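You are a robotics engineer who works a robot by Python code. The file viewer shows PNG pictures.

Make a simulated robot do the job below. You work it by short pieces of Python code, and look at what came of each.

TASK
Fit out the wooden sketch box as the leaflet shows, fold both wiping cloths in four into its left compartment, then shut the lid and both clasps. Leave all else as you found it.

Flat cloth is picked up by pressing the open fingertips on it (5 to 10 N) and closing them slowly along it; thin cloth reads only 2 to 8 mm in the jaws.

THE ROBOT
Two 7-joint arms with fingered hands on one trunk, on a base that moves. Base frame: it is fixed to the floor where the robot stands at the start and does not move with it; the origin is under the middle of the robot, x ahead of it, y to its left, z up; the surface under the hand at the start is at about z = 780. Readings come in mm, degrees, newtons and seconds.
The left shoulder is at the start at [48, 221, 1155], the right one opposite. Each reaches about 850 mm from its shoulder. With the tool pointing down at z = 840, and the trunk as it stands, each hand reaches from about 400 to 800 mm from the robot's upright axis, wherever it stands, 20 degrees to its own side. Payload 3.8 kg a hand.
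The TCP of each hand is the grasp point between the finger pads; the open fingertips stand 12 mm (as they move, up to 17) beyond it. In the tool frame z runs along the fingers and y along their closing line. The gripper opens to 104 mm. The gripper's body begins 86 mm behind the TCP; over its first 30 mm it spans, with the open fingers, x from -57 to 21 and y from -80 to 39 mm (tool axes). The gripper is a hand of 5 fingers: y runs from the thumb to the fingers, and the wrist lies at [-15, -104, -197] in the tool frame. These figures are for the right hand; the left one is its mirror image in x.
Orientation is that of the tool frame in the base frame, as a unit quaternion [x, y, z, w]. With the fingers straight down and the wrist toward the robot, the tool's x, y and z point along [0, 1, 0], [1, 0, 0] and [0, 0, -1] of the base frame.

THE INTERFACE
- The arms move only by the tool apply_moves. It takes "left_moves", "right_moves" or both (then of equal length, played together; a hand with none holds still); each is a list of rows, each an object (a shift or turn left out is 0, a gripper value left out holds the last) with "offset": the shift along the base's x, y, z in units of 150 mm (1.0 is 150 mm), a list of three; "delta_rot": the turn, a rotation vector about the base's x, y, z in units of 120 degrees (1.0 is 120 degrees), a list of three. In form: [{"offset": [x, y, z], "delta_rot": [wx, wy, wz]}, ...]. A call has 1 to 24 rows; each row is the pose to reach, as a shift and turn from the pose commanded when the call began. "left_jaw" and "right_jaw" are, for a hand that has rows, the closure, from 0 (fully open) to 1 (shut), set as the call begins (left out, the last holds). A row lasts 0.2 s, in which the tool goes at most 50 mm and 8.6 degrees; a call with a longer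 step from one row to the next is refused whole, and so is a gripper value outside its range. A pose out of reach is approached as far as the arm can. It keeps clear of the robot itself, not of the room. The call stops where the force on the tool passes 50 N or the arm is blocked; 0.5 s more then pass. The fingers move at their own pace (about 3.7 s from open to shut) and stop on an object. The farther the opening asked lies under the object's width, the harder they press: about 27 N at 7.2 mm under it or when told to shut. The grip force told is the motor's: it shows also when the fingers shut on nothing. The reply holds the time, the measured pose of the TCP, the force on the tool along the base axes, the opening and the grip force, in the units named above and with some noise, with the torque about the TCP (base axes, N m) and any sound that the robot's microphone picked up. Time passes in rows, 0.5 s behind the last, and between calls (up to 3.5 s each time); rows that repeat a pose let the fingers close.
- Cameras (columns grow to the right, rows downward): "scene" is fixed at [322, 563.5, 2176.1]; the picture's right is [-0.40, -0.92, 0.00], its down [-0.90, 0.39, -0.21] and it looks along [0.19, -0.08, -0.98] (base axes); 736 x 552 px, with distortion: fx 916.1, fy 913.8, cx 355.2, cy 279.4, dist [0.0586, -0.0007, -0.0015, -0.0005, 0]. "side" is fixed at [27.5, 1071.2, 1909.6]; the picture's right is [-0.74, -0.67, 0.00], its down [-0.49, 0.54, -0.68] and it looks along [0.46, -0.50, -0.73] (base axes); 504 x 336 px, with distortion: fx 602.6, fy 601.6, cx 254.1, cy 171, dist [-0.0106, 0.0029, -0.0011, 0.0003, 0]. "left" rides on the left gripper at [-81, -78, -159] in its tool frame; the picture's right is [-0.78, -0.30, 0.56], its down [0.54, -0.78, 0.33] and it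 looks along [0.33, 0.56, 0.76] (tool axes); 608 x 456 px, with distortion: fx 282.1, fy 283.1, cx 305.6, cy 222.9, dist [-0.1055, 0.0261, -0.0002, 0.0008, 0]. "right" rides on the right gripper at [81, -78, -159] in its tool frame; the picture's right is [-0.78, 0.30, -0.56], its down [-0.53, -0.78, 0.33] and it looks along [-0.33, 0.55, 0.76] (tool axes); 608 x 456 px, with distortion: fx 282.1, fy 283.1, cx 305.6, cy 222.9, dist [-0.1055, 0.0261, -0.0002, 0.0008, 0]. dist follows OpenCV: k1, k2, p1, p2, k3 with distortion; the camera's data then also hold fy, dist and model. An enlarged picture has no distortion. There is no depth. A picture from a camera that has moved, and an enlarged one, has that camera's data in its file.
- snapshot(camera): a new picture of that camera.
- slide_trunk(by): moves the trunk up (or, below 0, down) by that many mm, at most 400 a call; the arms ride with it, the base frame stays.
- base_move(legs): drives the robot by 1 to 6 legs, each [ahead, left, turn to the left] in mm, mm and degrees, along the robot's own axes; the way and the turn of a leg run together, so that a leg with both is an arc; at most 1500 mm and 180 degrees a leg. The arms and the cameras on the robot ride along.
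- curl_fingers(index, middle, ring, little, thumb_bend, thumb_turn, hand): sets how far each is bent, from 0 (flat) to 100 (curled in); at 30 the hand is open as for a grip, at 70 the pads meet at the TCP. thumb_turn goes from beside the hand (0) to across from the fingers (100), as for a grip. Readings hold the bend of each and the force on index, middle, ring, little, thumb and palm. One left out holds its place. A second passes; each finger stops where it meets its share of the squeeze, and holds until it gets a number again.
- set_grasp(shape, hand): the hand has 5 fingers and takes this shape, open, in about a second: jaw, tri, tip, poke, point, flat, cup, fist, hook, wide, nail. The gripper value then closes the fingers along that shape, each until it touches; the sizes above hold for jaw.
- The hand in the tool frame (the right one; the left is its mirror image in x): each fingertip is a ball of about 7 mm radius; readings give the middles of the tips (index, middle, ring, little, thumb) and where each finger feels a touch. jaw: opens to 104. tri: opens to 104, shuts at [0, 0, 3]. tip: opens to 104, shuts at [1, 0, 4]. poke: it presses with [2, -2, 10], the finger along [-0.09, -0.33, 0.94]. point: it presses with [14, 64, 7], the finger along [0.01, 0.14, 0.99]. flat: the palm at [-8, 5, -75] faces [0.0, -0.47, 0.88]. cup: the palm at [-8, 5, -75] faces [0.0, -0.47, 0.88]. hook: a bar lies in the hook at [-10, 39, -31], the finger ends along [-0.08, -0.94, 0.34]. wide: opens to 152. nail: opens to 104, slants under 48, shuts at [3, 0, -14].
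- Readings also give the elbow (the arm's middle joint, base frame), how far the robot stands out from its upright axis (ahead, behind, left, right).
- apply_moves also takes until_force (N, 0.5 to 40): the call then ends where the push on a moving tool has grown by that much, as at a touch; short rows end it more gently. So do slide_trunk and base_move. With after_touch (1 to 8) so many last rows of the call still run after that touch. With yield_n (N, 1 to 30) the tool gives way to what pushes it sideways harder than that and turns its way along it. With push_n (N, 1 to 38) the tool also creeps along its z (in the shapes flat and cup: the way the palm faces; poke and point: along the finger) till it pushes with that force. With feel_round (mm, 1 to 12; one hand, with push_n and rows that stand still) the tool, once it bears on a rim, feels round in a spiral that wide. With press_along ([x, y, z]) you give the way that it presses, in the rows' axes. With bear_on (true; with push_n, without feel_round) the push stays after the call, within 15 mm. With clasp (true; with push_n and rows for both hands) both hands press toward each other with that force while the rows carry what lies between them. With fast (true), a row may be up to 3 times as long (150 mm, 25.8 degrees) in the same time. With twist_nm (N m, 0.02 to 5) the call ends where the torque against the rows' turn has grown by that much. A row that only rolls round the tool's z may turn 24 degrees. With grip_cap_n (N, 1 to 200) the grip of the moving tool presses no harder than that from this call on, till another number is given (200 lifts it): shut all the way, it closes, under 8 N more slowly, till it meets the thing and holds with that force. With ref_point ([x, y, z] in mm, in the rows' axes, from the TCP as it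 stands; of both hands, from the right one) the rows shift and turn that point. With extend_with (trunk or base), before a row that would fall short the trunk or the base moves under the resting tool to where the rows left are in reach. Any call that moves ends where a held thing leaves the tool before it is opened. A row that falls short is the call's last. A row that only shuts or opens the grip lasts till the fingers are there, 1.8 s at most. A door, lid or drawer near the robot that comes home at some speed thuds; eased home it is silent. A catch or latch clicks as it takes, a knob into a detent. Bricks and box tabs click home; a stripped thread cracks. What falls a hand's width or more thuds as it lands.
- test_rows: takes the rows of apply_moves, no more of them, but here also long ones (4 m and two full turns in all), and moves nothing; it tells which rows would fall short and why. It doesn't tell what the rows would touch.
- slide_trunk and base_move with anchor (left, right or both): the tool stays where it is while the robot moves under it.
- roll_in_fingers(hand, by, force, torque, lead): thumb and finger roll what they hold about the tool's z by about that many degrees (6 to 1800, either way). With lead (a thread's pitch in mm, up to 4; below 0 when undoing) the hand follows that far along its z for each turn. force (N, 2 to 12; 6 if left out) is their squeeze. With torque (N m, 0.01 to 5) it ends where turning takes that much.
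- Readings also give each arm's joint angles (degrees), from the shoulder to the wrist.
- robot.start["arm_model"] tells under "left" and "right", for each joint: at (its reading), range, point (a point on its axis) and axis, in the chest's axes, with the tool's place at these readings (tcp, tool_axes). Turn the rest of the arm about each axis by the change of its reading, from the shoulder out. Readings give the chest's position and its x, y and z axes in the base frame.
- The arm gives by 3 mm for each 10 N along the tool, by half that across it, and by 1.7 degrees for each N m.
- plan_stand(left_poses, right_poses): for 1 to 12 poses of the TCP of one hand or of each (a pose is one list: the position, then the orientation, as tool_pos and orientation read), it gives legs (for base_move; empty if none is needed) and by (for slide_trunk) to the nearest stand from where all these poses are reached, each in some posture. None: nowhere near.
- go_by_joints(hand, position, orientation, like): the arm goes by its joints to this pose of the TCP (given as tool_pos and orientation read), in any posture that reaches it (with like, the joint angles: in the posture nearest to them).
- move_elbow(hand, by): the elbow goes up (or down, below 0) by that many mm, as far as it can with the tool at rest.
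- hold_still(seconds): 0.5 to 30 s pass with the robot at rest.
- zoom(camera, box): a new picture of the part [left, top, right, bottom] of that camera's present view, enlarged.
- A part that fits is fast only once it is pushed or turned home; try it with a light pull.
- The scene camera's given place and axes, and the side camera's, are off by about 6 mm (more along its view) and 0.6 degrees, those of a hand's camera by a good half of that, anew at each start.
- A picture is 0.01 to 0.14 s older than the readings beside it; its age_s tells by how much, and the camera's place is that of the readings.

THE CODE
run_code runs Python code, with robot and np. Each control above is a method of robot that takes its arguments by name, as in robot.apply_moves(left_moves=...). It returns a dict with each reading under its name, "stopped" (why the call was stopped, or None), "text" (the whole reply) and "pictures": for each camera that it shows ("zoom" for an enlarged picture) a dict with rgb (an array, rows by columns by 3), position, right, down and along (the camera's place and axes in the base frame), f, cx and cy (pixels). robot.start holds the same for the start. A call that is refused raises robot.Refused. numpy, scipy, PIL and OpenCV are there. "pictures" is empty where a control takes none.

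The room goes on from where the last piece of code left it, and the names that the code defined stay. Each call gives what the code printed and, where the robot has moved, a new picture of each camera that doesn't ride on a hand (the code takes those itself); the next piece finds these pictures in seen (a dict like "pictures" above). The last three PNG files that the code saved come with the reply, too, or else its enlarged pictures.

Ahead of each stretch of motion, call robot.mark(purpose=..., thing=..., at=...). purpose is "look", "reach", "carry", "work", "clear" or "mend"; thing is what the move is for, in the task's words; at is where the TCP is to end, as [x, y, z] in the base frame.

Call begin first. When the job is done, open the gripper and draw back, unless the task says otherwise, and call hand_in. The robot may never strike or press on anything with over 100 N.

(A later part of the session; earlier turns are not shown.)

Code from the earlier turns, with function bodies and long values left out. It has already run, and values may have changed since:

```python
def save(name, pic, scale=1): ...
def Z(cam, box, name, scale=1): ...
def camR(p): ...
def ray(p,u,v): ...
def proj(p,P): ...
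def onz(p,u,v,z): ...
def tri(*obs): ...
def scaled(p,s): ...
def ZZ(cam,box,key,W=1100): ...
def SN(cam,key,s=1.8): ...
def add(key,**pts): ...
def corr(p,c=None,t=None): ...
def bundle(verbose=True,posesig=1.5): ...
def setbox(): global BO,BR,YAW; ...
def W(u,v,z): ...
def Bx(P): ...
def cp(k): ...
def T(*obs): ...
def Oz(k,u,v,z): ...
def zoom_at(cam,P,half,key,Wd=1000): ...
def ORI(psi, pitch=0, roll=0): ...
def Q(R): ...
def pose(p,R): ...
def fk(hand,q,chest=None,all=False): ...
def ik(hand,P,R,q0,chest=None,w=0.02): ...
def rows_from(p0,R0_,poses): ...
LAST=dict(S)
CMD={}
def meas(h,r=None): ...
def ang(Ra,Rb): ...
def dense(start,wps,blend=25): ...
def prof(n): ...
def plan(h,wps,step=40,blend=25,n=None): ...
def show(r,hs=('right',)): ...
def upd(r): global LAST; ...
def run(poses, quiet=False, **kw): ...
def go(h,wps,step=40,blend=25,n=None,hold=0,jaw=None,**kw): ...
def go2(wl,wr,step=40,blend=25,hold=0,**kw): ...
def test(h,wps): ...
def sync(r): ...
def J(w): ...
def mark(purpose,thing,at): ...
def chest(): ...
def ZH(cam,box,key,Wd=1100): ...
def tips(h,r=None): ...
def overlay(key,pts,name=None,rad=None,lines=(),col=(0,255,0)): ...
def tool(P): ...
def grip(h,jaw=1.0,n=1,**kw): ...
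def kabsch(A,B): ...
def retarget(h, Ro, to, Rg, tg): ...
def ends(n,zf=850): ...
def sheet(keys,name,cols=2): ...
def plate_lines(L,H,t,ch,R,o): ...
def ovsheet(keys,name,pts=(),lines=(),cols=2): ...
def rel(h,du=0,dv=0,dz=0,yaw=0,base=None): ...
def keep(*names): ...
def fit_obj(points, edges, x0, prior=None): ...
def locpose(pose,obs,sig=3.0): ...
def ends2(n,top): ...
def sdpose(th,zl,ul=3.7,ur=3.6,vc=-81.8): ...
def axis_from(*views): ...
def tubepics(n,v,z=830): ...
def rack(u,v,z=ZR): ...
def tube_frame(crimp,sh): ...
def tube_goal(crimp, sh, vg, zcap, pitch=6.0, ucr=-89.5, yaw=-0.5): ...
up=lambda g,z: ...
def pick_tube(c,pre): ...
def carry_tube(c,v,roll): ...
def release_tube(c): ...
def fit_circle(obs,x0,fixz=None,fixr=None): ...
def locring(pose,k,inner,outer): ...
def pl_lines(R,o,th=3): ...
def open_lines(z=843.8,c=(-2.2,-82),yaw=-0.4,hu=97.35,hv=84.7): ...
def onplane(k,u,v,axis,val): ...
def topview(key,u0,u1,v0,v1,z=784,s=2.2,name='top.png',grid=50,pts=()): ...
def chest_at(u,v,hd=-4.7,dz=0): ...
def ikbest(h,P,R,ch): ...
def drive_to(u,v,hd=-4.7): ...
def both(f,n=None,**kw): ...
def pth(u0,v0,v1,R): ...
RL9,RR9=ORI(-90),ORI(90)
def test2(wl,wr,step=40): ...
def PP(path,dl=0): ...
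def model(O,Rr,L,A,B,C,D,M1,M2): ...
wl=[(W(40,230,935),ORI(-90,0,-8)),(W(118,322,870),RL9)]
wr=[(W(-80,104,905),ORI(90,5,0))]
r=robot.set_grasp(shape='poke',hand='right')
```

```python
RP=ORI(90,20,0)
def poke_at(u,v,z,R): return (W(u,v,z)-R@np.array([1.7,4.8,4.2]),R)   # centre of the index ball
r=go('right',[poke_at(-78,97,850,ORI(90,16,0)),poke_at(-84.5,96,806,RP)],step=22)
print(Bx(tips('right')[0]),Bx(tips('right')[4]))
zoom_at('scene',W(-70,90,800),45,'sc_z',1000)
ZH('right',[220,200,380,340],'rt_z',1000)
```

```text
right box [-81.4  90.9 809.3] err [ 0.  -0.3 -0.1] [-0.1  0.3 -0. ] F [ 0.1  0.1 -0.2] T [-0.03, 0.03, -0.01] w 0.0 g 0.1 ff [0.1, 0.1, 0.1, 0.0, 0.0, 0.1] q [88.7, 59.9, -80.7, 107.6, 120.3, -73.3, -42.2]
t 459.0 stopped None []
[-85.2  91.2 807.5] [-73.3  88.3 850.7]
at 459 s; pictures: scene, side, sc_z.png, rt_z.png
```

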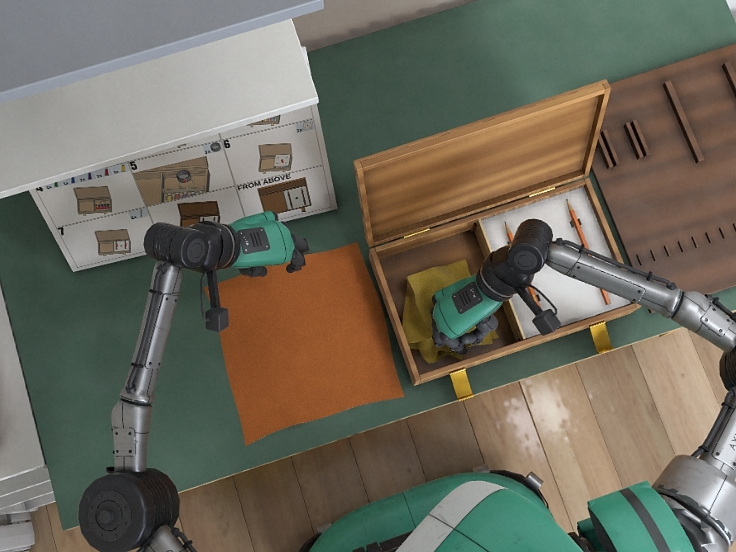

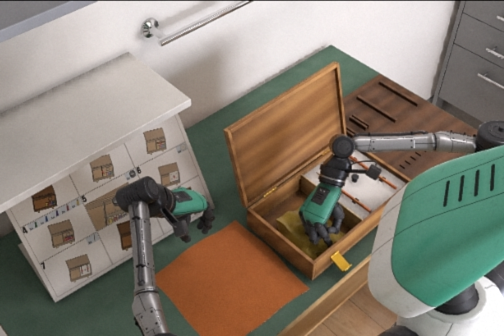

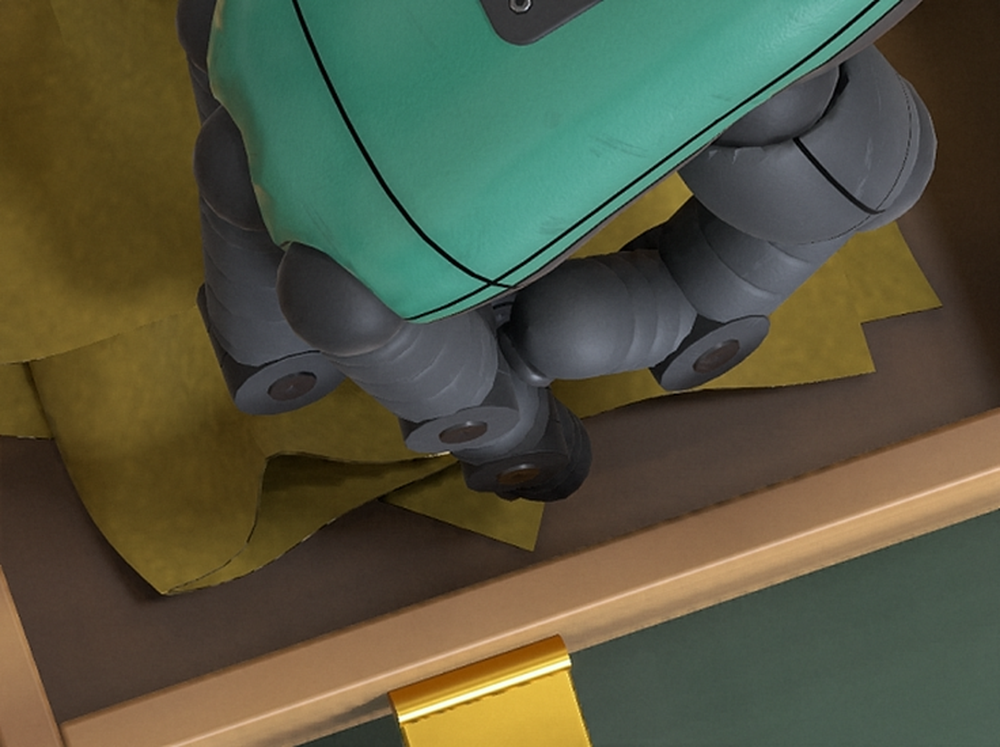

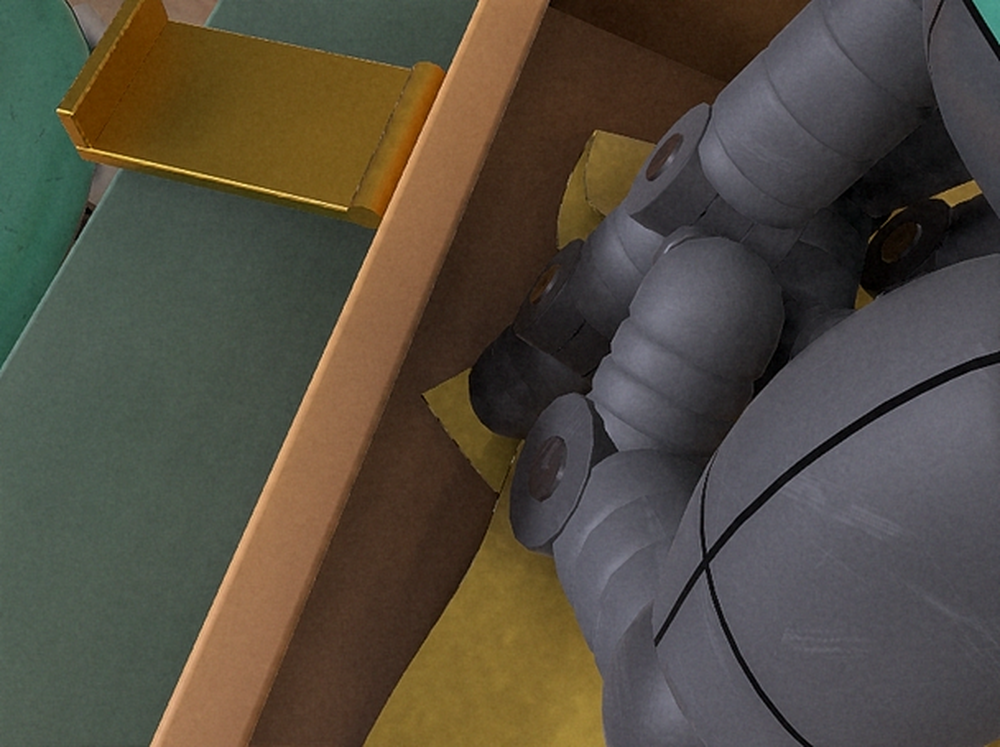

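```python
p,R=CMD['right']
def D_(du,dv,dz): return BR@np.array([du,dv,dz],float)
r=run({'right':[(p+D_(-1,6,-5),R),(p+D_(-1,6,-9),R),(p+D_(-1,6,-12),R),(p+D_(-1,6,-15),R),(p+D_(-1,6,-18),R)]},until_force=2.5)
print(Bx(tips('right')[0]))
p,R=CMD['right']
r=run({'right':[(p+D_(-0.5*k/8,-38*k/8,0),R) for k in range(0,9)]},push_n=3,press_along=[0,0,-1])
print(Bx(tips('right')[0]))
zoom_at('scene',W(-50,100,800),65,'sc_z',1000)
ZH('right',[200,180,400,360],'rt_z',1000)
```

```text
right box [-82.3  96.4 796. ] err [0. 0. 0.] [0. 0. 0.] F [ 0.   0.  -0.4] T [0.0, 0.06, -0.03] w 0.0 g 0.0 ff [0.0, 0.0, 0.0, 0.0, 0.1, 0.0] q [87.2, 59.0, -81.0, 107.4, 118.9, -71.9, -42.4]
t 460.8 stopped stopped in row 5 (right hand): the force on the tool changed by as much as was asked; the commanded pose now lies on the row's line, as far along as the tool got []
[-85.8  95.7 796.2]
right box [-83.1  59.3 796.2] err [0. 0. 0.] [0. 0. 0.] F [0.4 1.3 3.1] T [-0.01, 0.04, -0.02] w 0.0 g 0.1 ff [0.9, 0.1, 0.0, 0.0, 0.5, 0.0] q [85.8, 63.9, -79.5, 106.9, 120.6, -74.7, -47.2]
t 463.1 stopped None []
[-86.3  58.6 794.4]
at 463 s; pictures: scene, side, sc_z.png, rt_z.png
```

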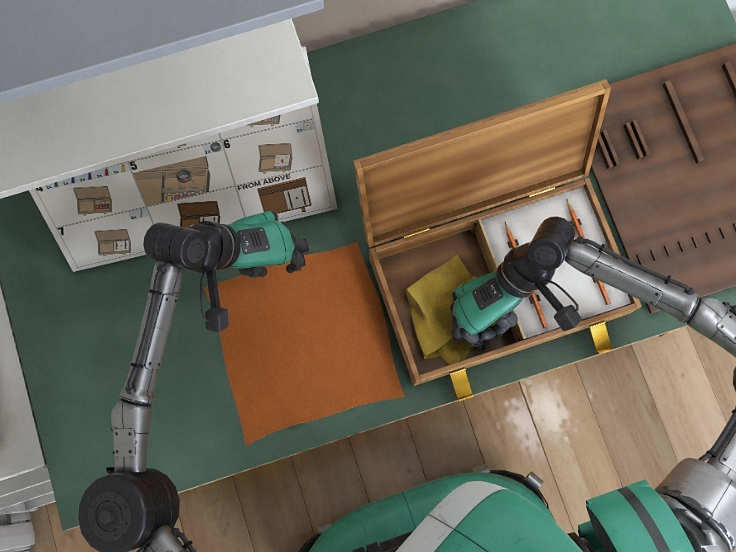

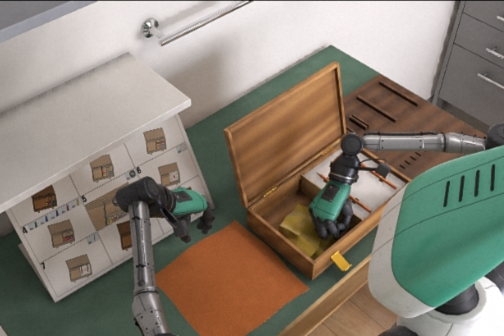

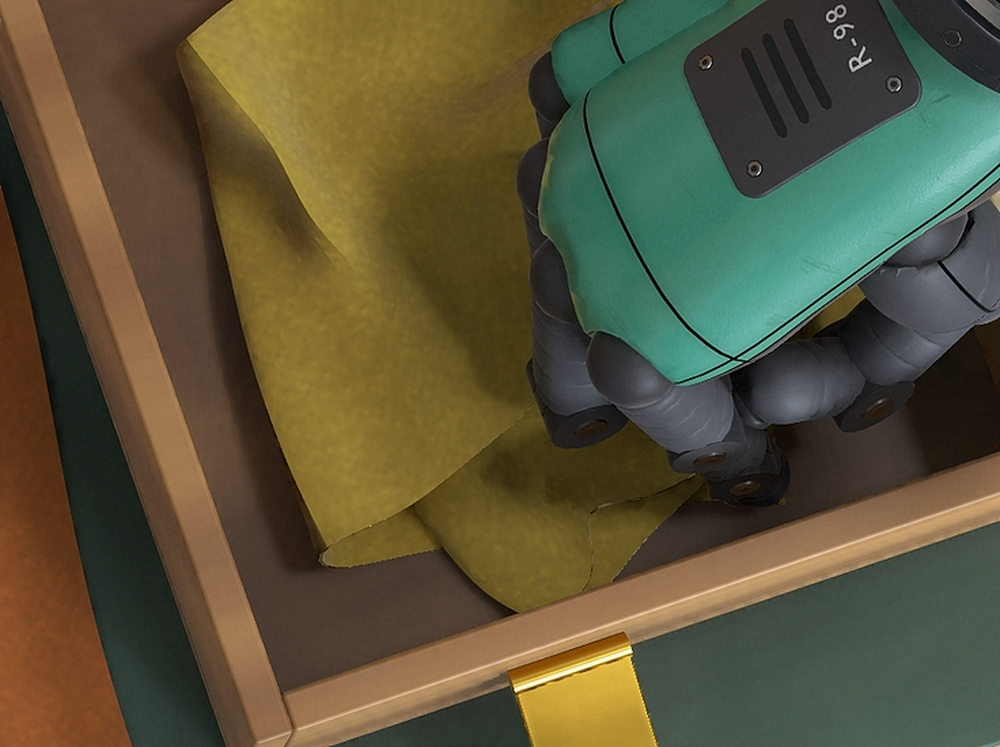

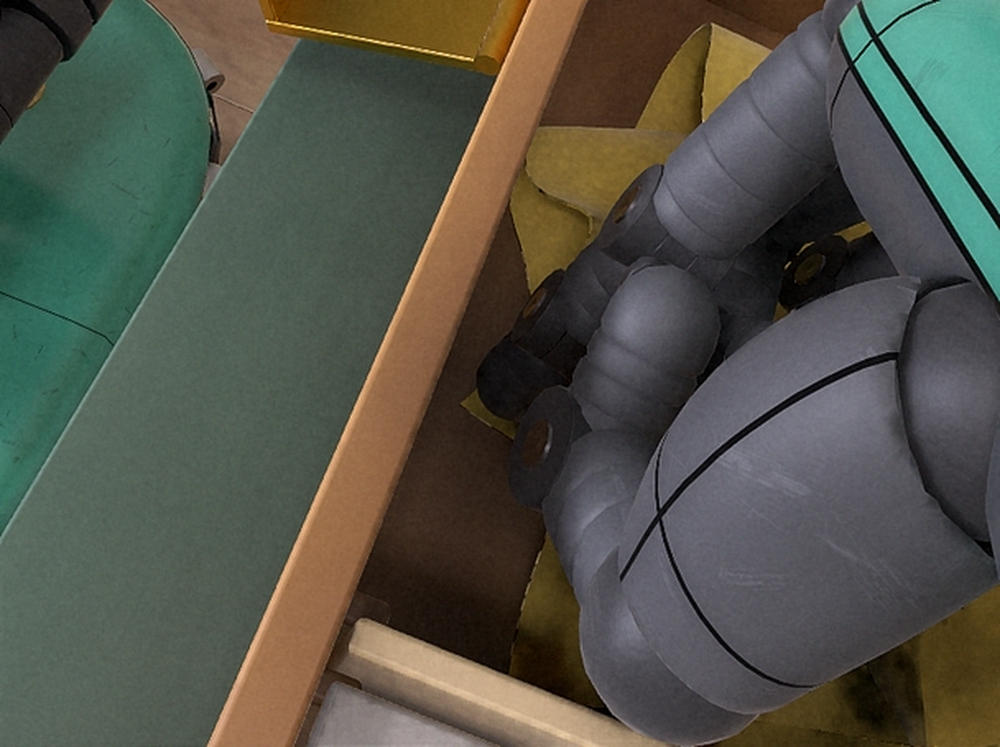

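```python
zoom_at('side',W(-10,80,800),60,'sd_z2',1100)
zoom_at('scene',W(-20,90,800),90,'sc_z',1100)
q=SN('right','rt',1.6)
```

```text
at 463 s; pictures: sd_z2.png, sc_z.png, rt.png
```

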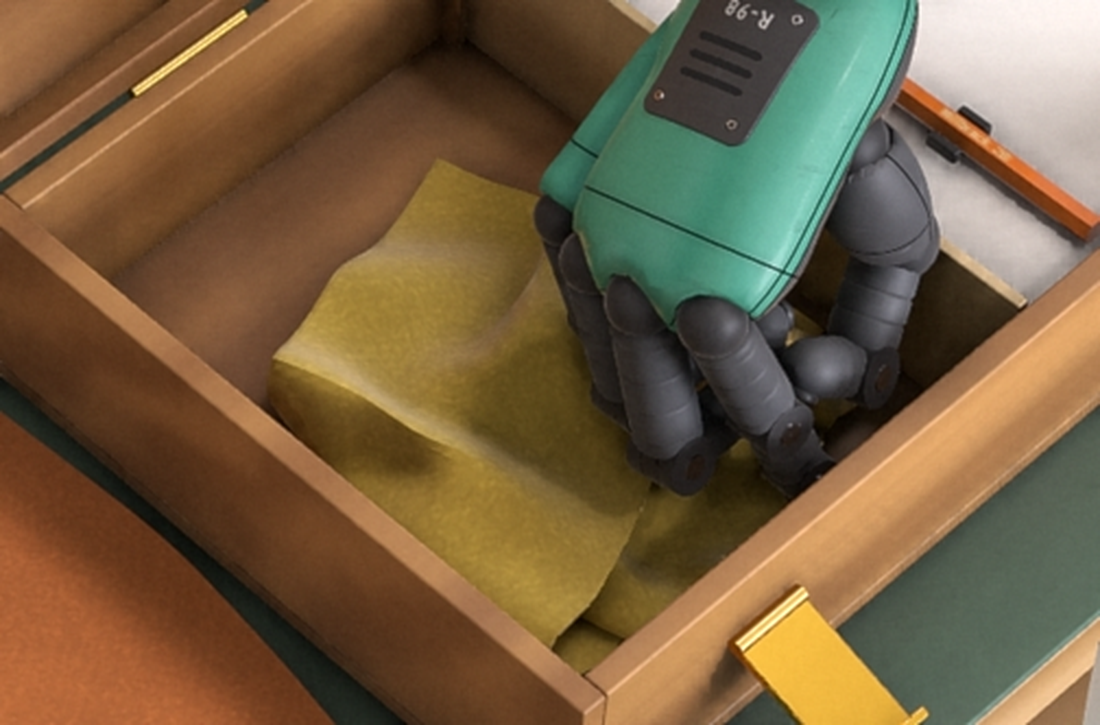

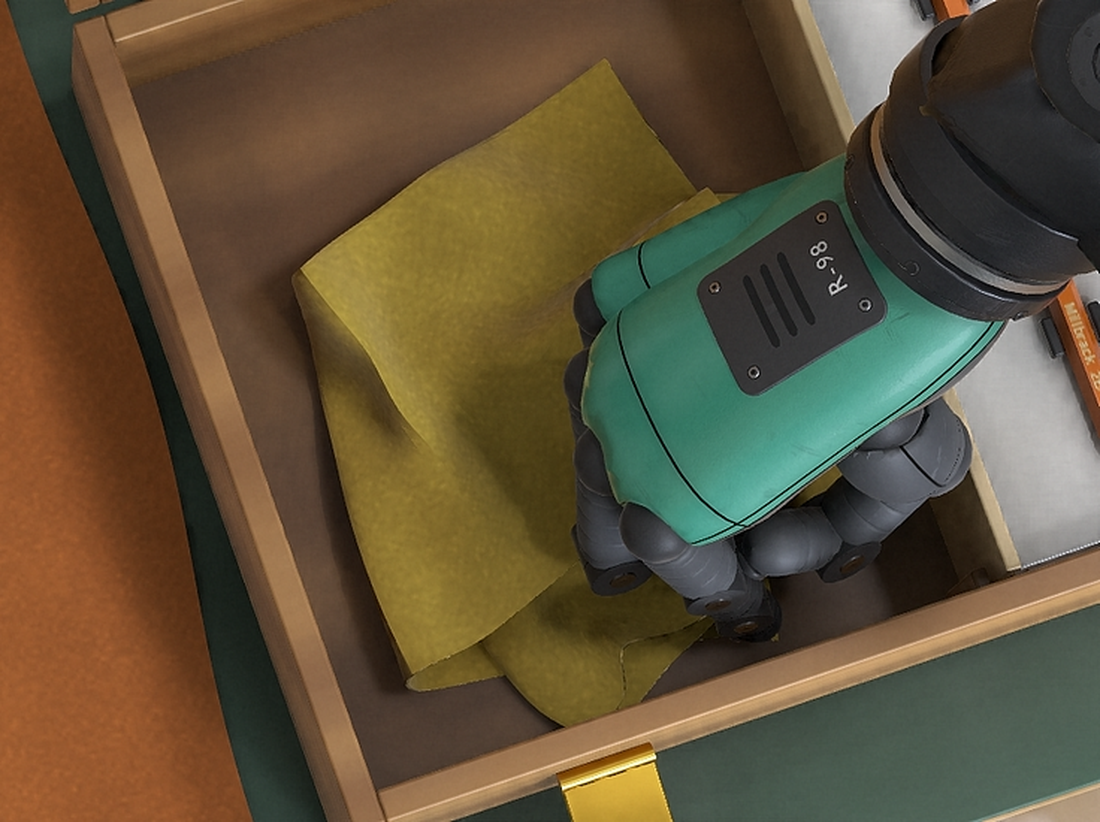

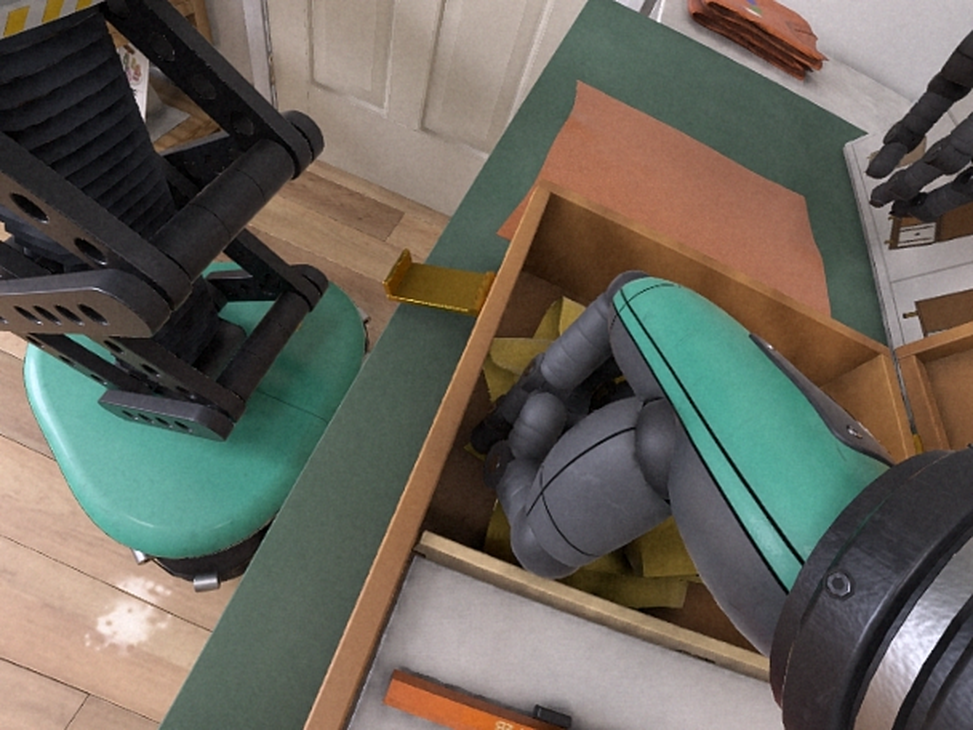

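```python
p,R=CMD['right']
r=go('right',[(p+D_(3,0,18),R),poke_at(-70,108,860,ORI(90,16,0))],step=18)
zoom_at('side',W(-10,80,800),60,'sd_z2',1100)
zoom_at('scene',W(-20,90,800),90,'sc_z',1100)
ZH('right',[180,220,440,456],'rt_z',1000)
a=topview('rt_z',-115,75,0,180,z=795,s=5,name='t1.png',grid=20)
keep('t1.png','sc_z.png','rt_z.png')
```

```text
right box [-67.  102.4 862.2] err [ 0.1 -0.8 -1.4] [ 0.  -0.1 -0. ] F [ 0.   0.1 -0.5] T [0.0, 0.04, -0.01] w 0.0 g 0.1 ff [0.0, 0.1, 0.1, 0.0, 0.0, 0.0] q [91.9, 58.3, -74.9, 108.6, 119.7, -76.3, -37.5]
t 465.2 stopped None []
at 465 s; pictures: scene, side, sc_z.png, rt_z.png, t1.png
```

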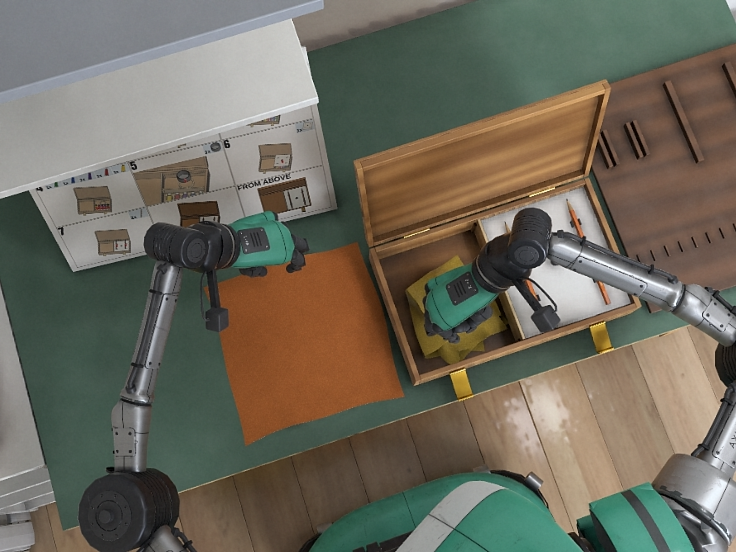

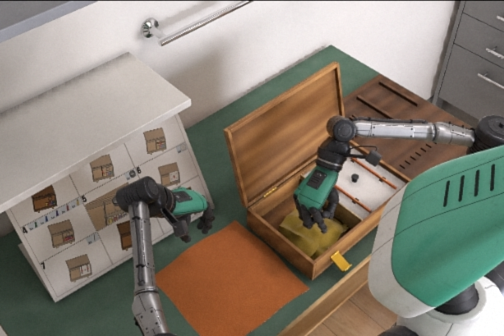

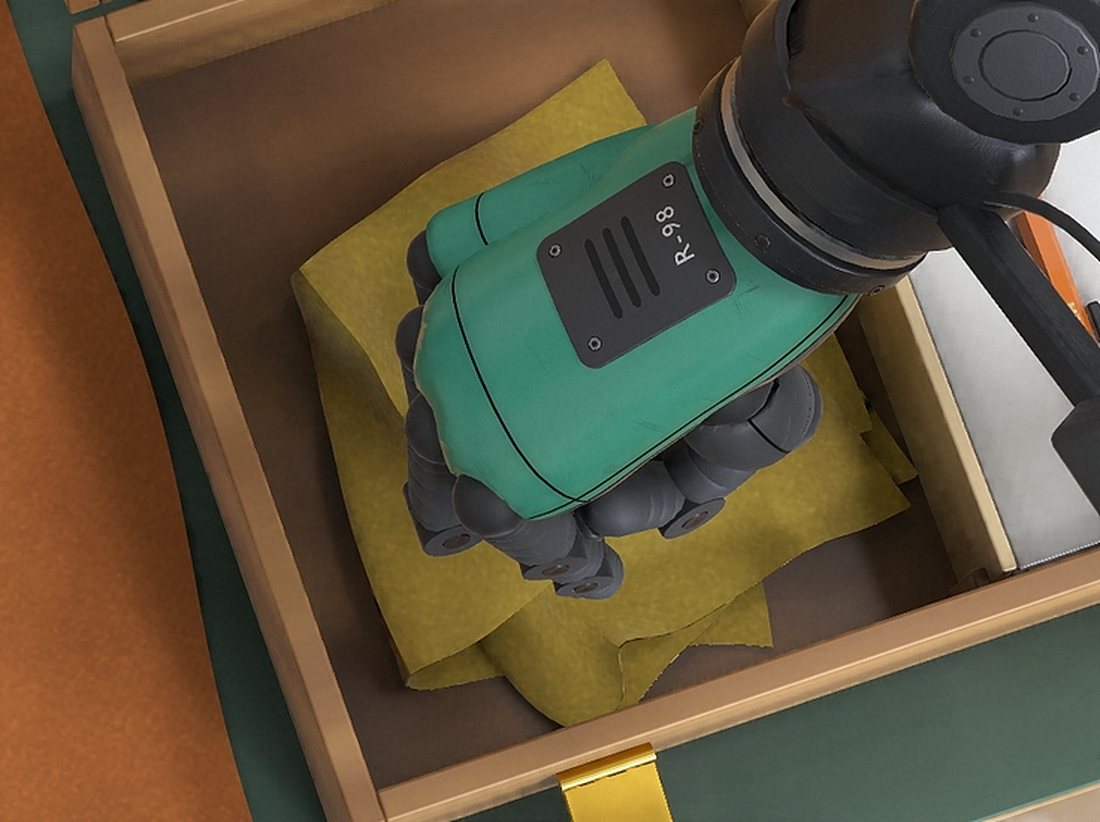

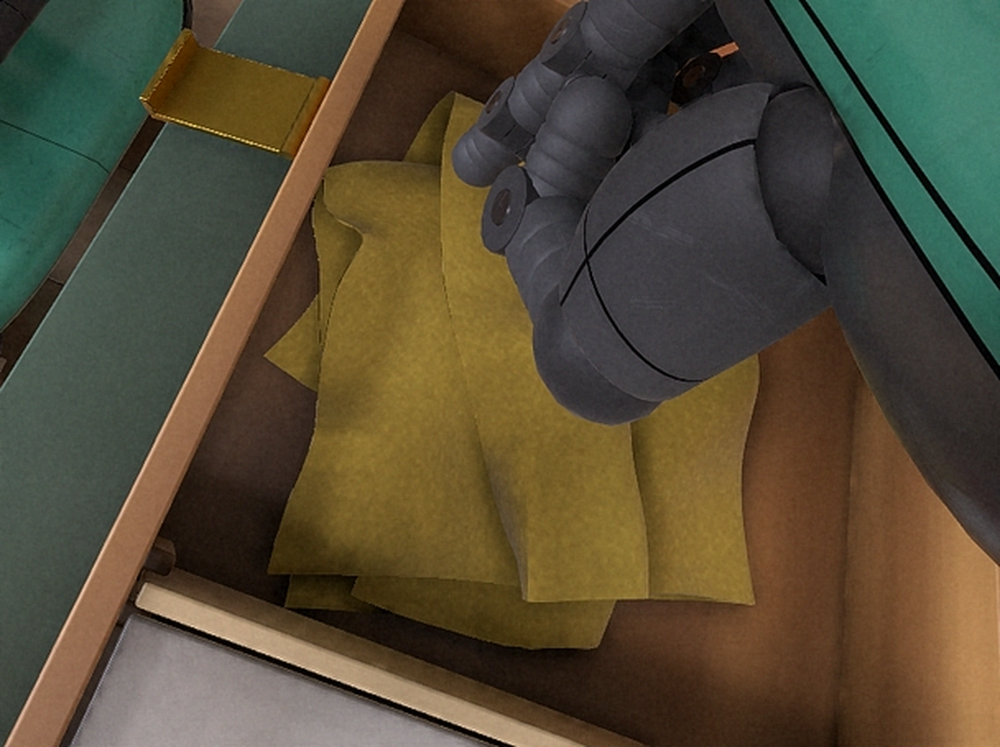

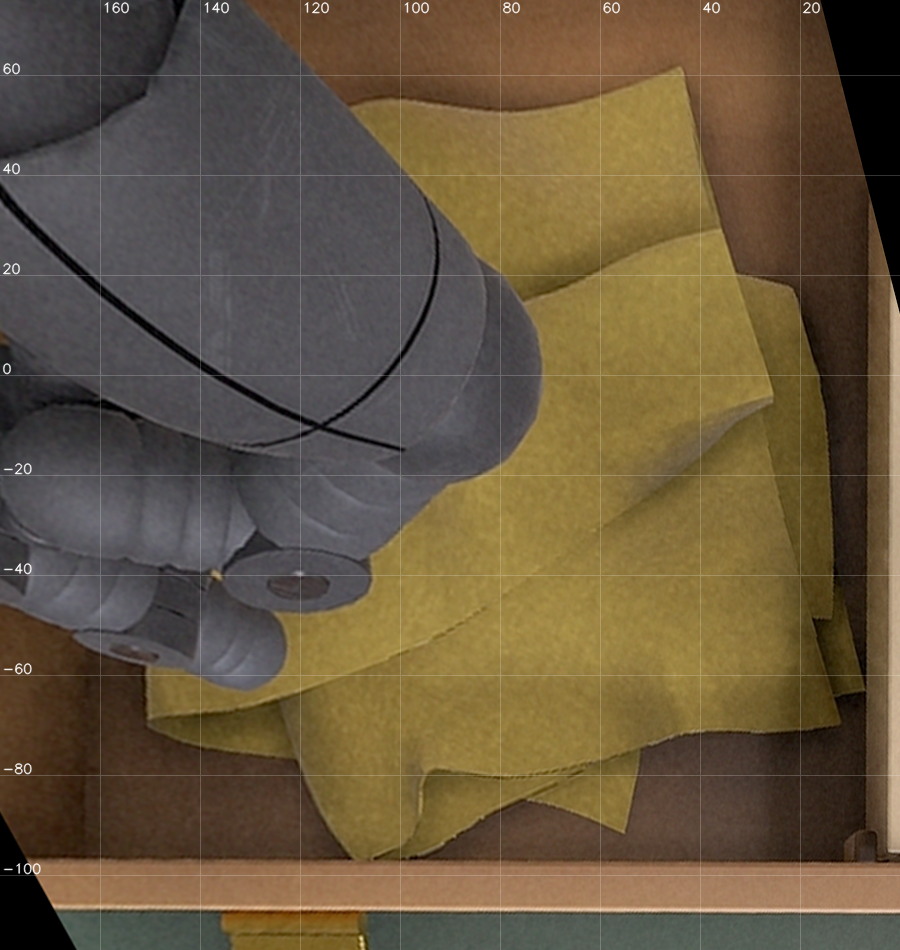

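```python
RQ=ORI(90,20,18)
def poke_at(u,v,z,R): return (W(u,v,z)-R@np.array([2.5,0.5,3.2]),R)
mark('mend','yellow cloth',W(-82,134,800))
r=go('right',[poke_at(-80,103,830,RQ),poke_at(-85,103,808,RQ)],step=18)
p,R=CMD['right']
r=run({'right':[(p+D_(0,0,-k),R) for k in(3,6,9,12,15)]},until_force=2.0)
print(Bx(tips('right')[0]))
p,R=CMD['right']
r=run({'right':[(p+D_(3*k/7,31*k/7,0),R) for k in range(0,8)]},push_n=2,press_along=[0,0,-1])
print(Bx(tips('right')[0]))
ZH('right',[180,220,440,456],'rt_z',1000)
zoom_at('scene',W(-20,90,800),90,'sc_z',1100)
```

```text
right box [-81.3 101.6 807.9] err [ 0.2 -0.3 -2. ] [ 0.1 -0.1 -0.1] F [ 0.1  0.3 -0.2] T [-0.02, 0.02, 0.0] w 0.0 g 0.0 ff [0.1, 0.1, 0.0, 0.1, 0.0, 0.1] q [77.5, 63.4, -74.0, 105.0, 133.8, -68.0, -60.0]
t 467.4 stopped None []
right box [-81.2 101.4 796. ] err [0. 0. 0.] [0. 0. 0.] F [0.  0.2 1. ] T [-0.01, 0.03, 0.0] w 0.0 g 0.0 ff [0.0, 0.0, 0.0, 0.0, 0.0, 0.0] q [76.2, 62.9, -74.1, 104.2, 133.2, -67.6, -61.3]
t 469.1 stopped stopped in row 5 (right hand): the force on the tool changed by as much as was asked; the commanded pose now lies on the row's line, as far along as the tool got []
[-84.4 101.3 794.1]
right box [-78.6 132.1 796.1] err [0. 0. 0.] [0. 0. 0.] F [-0.1 -0.6  1.3] T [0.02, 0.03, -0.03] w 0.0 g 0.0 ff [0.0, 0.0, 0.1, 0.0, 0.1, 0.0] q [76.5, 58.7, -74.2, 104.3, 130.8, -65.1, -57.6]
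t 471.3 stopped None []
[-82.3 134.4 794.5]
at 472 s; pictures: scene, side, rt_z.png, sc_z.png
```

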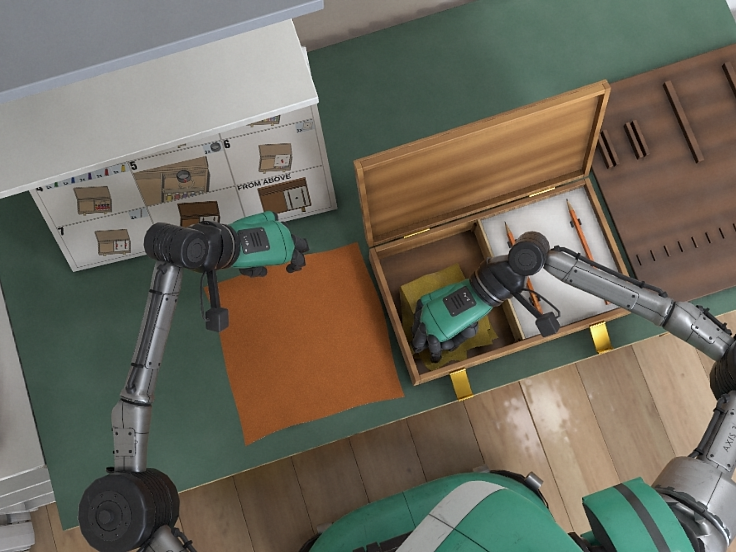

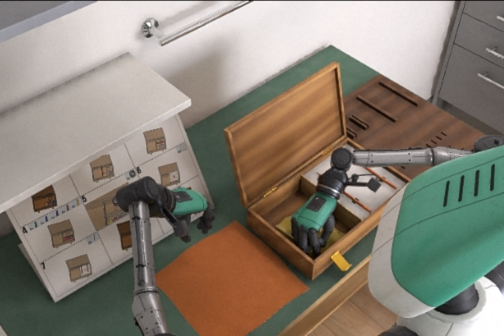

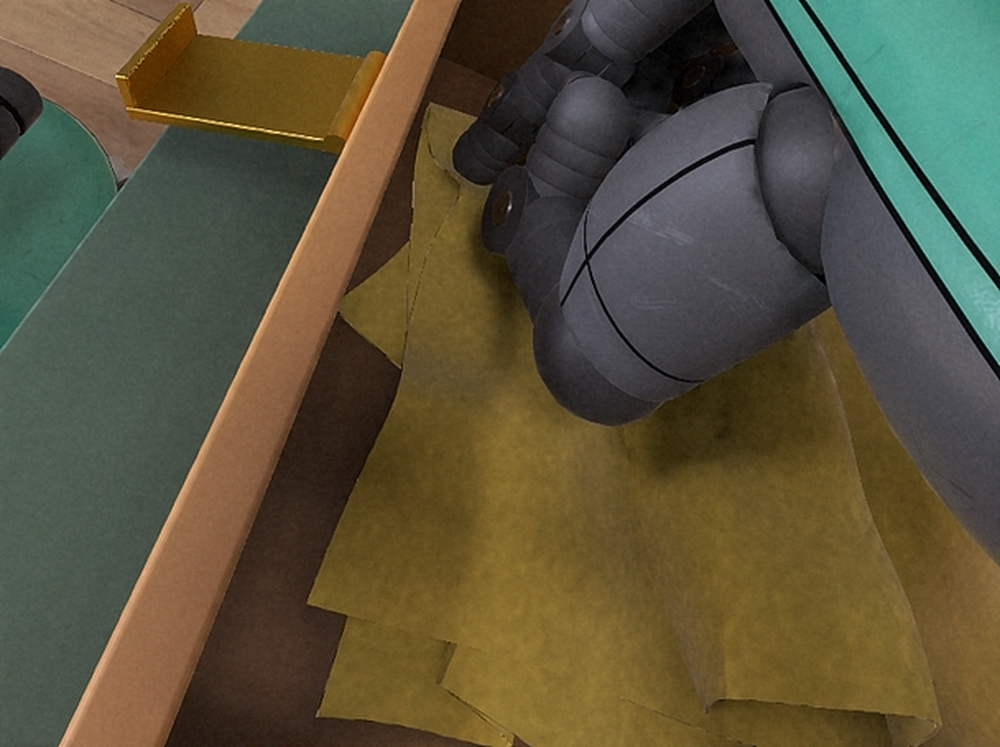

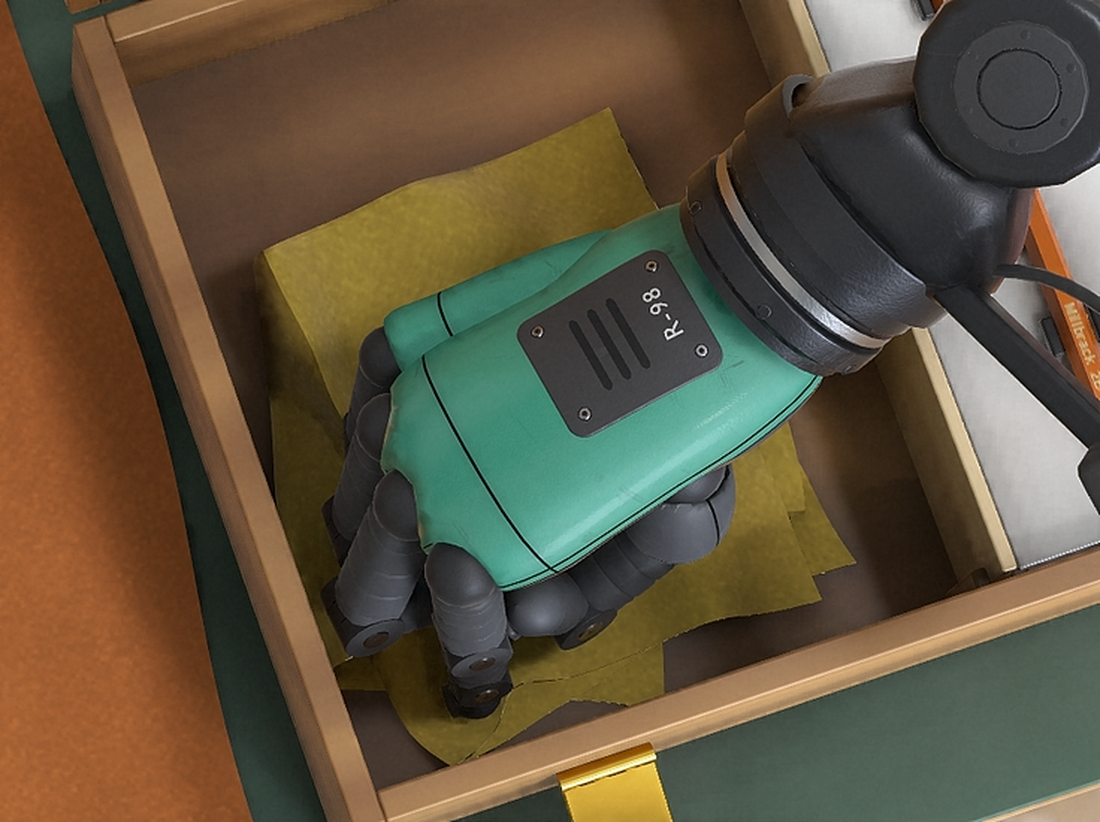

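```python
mark('mend','yellow cloth',W(0,62,808))
p,R=CMD['right']
r=go('right',[(p+D_(4,-3,22),R),(W(-40,105,870),ORI(65,8,6)),(W(-10,75,885),ORI(30))],step=25)
r=robot.set_grasp(shape='tri',hand='right'); upd(r)
r=go('right',[(W(-4,66,858),ORI(20))],n=5,jaw=J(36),hold=2)
ZH('right',[180,200,440,420],'rt_z',1000)
zoom_at('side',W(-10,80,800),60,'sd_z2',1100)
pts=[Bx(tips('right')[i]) for i in(0,1,4)]; print(np.round(pts,1))
a=topview('rt_z',-115,75,0,180,z=798,s=5,name='t1.png',grid=20,pts=pts)
```

```text
right box [-10.   75.  884.3] err [ 0.   0.  -0.7] [0.1 0.2 0. ] F [ 0.   0.  -0.4] T [-0.01, -0.01, -0.01] w 0.0 g 0.0 ff [0.0, 0.0, 0.0, 0.0, 0.1, 0.0] q [97.9, 69.0, -76.5, 129.6, 72.7, -65.4, 34.3]
t 475.5 stopped None []
right box [ -4.1  66.2 856.7] err [-0.   0.2 -1.3] [ 0.1 -0.1  0.2] F [ 0.   0.1 -0.2] T [-0.02, -0.01, -0.01] w 34.7 g 0.0 ff [0.0, 0.1, 0.0, 0.1, 0.1, 0.0] q [94.8, 68.8, -78.6, 131.0, 62.4, -66.8, 46.8]
t 478.2 stopped None []
[[ 16.2  82.6 853.4]
 [ 23.2  66.8 852.6]
 [-27.2  57.3 853.9]]
at 478 s; pictures: scene, side, rt_z.png, sd_z2.png, t1.png
```

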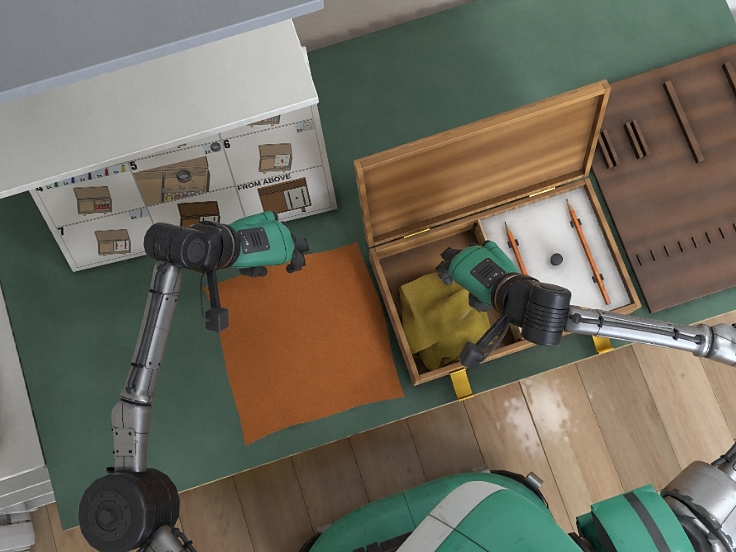

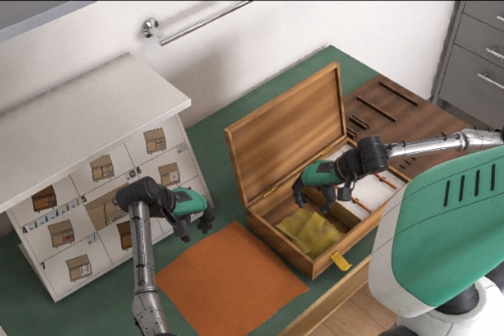

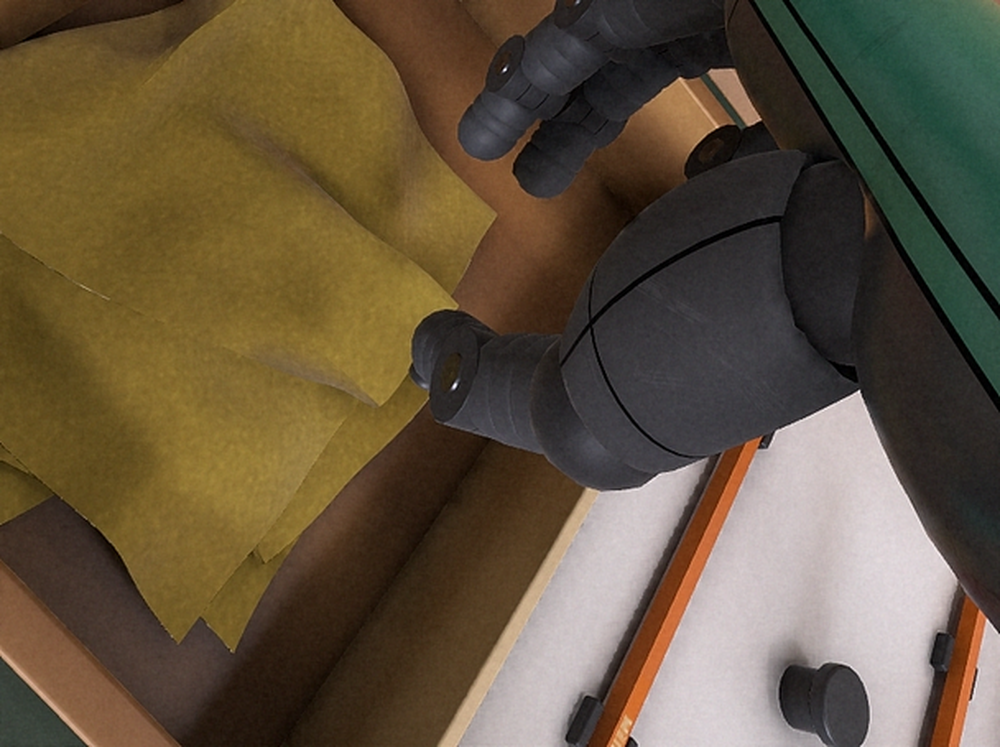

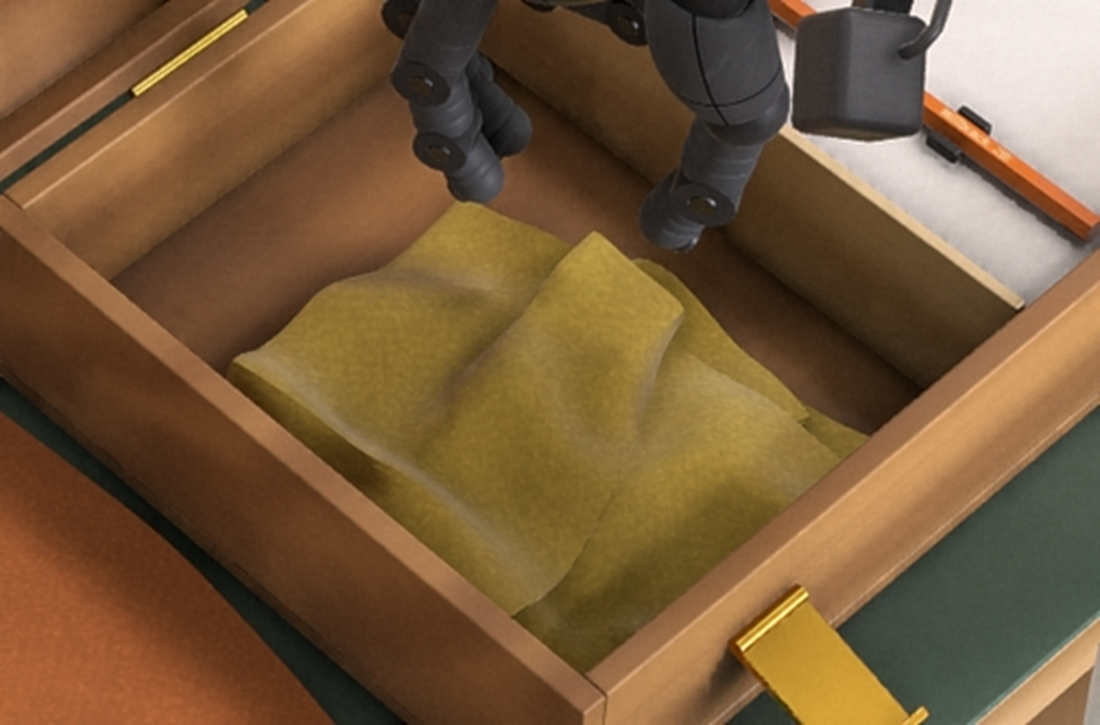

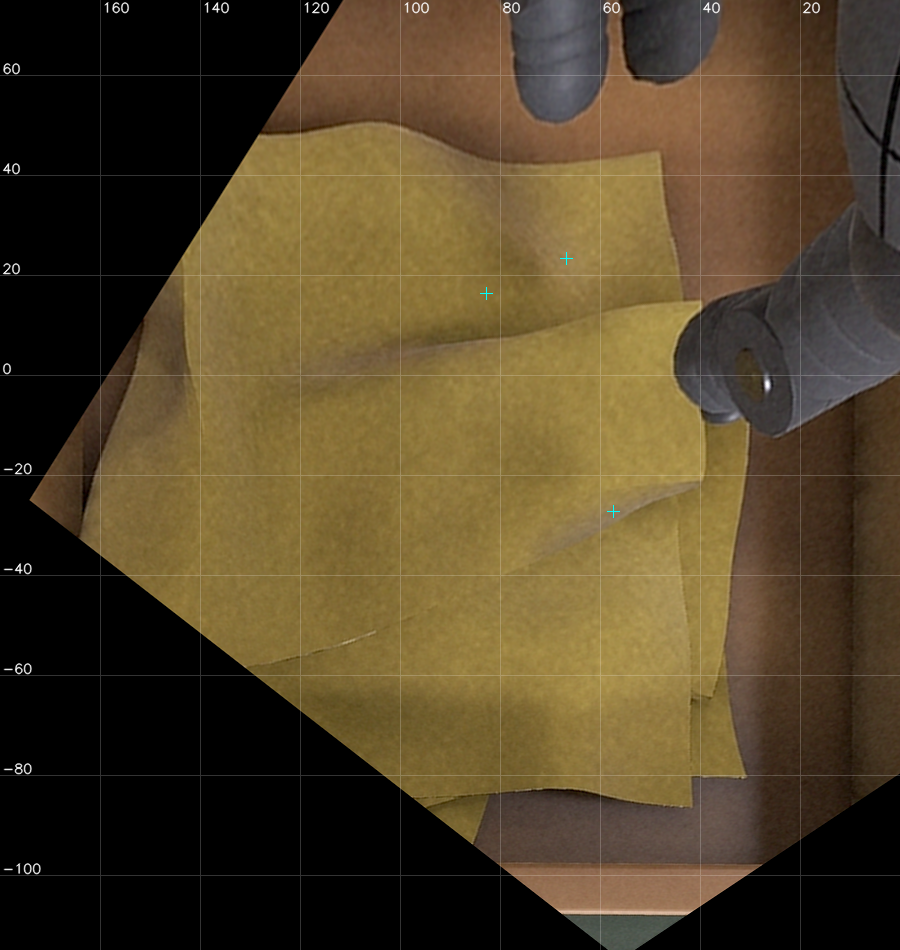

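```python
print(T(('rt_z',458,306),('sd_z2',595,231)),T(('rt_z',379,405),('sd_z2',683,309)),T(('rt_z',497,215),('sd_z2',460,200)))
print(T(('rt_z',178,644),('sc_z',819,601)),T(('rt_z',234,653),('sc_z',856,564)))
print(LAST['trunk travel left (down, up)'])
```

```text
(array([  8.7,  43.6, 809.2]), [0.2, 0.2]) (array([-21.6,  41.2, 801.7]), [0.8, 0.8]) (array([ 56.2,  42.9, 780.6]), [0.5, 0.5])
(array([-86.9,  45.5, 809.4]), [0.6, 0.6]) (array([-80.4,  32.1, 801.8]), [0.4, 0.4])
[-140.0, 317.0]
at 478 s; pictures: none, as the robot has not moved
```

```python
r=go('right',[(W(-6,59,825),ORI(16)),(W(-6,58,807),ORI(15))],step=16)
r=run({'right':[CMD['right']]*5},push_n=3)
r=run({'right':[CMD['right']]*8},push_n=3,right_jaw=1.0,grip_cap_n=7.5); print(r['right_fingertips'])
r=go('right',[(W(-6,62,850),ORI(15)),(W(-8,80,905),ORI(15))],step=20,grip_cap_n=16); print(r['right_fingertips'])
zoom_at('side',W(-10,80,840),65,'sd_z2',1100)
q=SN('right','rt',1.6)
```

```text
right box [ -5.7  58.3 806.1] err [ 0.3  0.3 -0.9] [ 0.2 -0.1  0.3] F [ 0.1  0.1 -0.4] T [-0.01, 0.0, -0.03] w 35.9 g 0.0 ff [0.0, 0.1, 0.0, 0.0, 0.0, 0.1] q [90.5, 69.3, -84.0, 131.4, 51.6, -63.8, 55.1]
t 479.7 stopped None []
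right box [ -5.4  58.3 799.2] err [0. 0. 0.] [0. 0. 0.] F [-0.1 -0.1  0.6] T [0.01, 0.02, 0.0] w 35.9 g 0.1 ff [0.0, 0.0, 0.0, 0.0, 0.0, 0.0] q [89.7, 69.2, -84.4, 131.1, 50.5, -63.1, 55.4]
t 481.1 stopped None []
right box [ -6.2  58.4 801. ] err [0. 0. 0.] [0. 0. 0.] F [-0.9 -0.3  2.9] T [0.0, -0.02, -0.02] w 0.0 g 7.5 ff [0.0, 0.0, 0.1, 0.0, 0.0, 0.1] q [89.8, 69.2, -84.2, 131.3, 50.6, -63.4, 55.4]
t 484.8 stopped None []
[[8.8, 3.3, 4.0], [-8.7, 3.7, 5.2], [-25.6, -3.7, -66.2], [-37.3, -5.9, -69.8], [-0.7, -10.7, 3.4]]
right box [ -7.5  79.5 904.1] err [ 0.5 -0.5 -0.9] [-0.3  0.1 -0.3] F [ 0.   0.  -0.5] T [-0.01, -0.01, -0.03] w 0.0 g 16.0 ff [0.0, 0.1, 0.1, 0.0, 0.0, 0.0] q [99.4, 63.9, -74.1, 131.1, 65.7, -77.7, 53.8]
t 486.8 stopped None []
[[9.0, 4.7, 4.8], [-9.1, 3.1, 4.1], [-25.6, -3.7, -66.2], [-37.1, -6.2, -71.4], [-0.1, -8.4, 4.2]]
at 487 s; pictures: scene, side, sd_z2.png, rt.png
```

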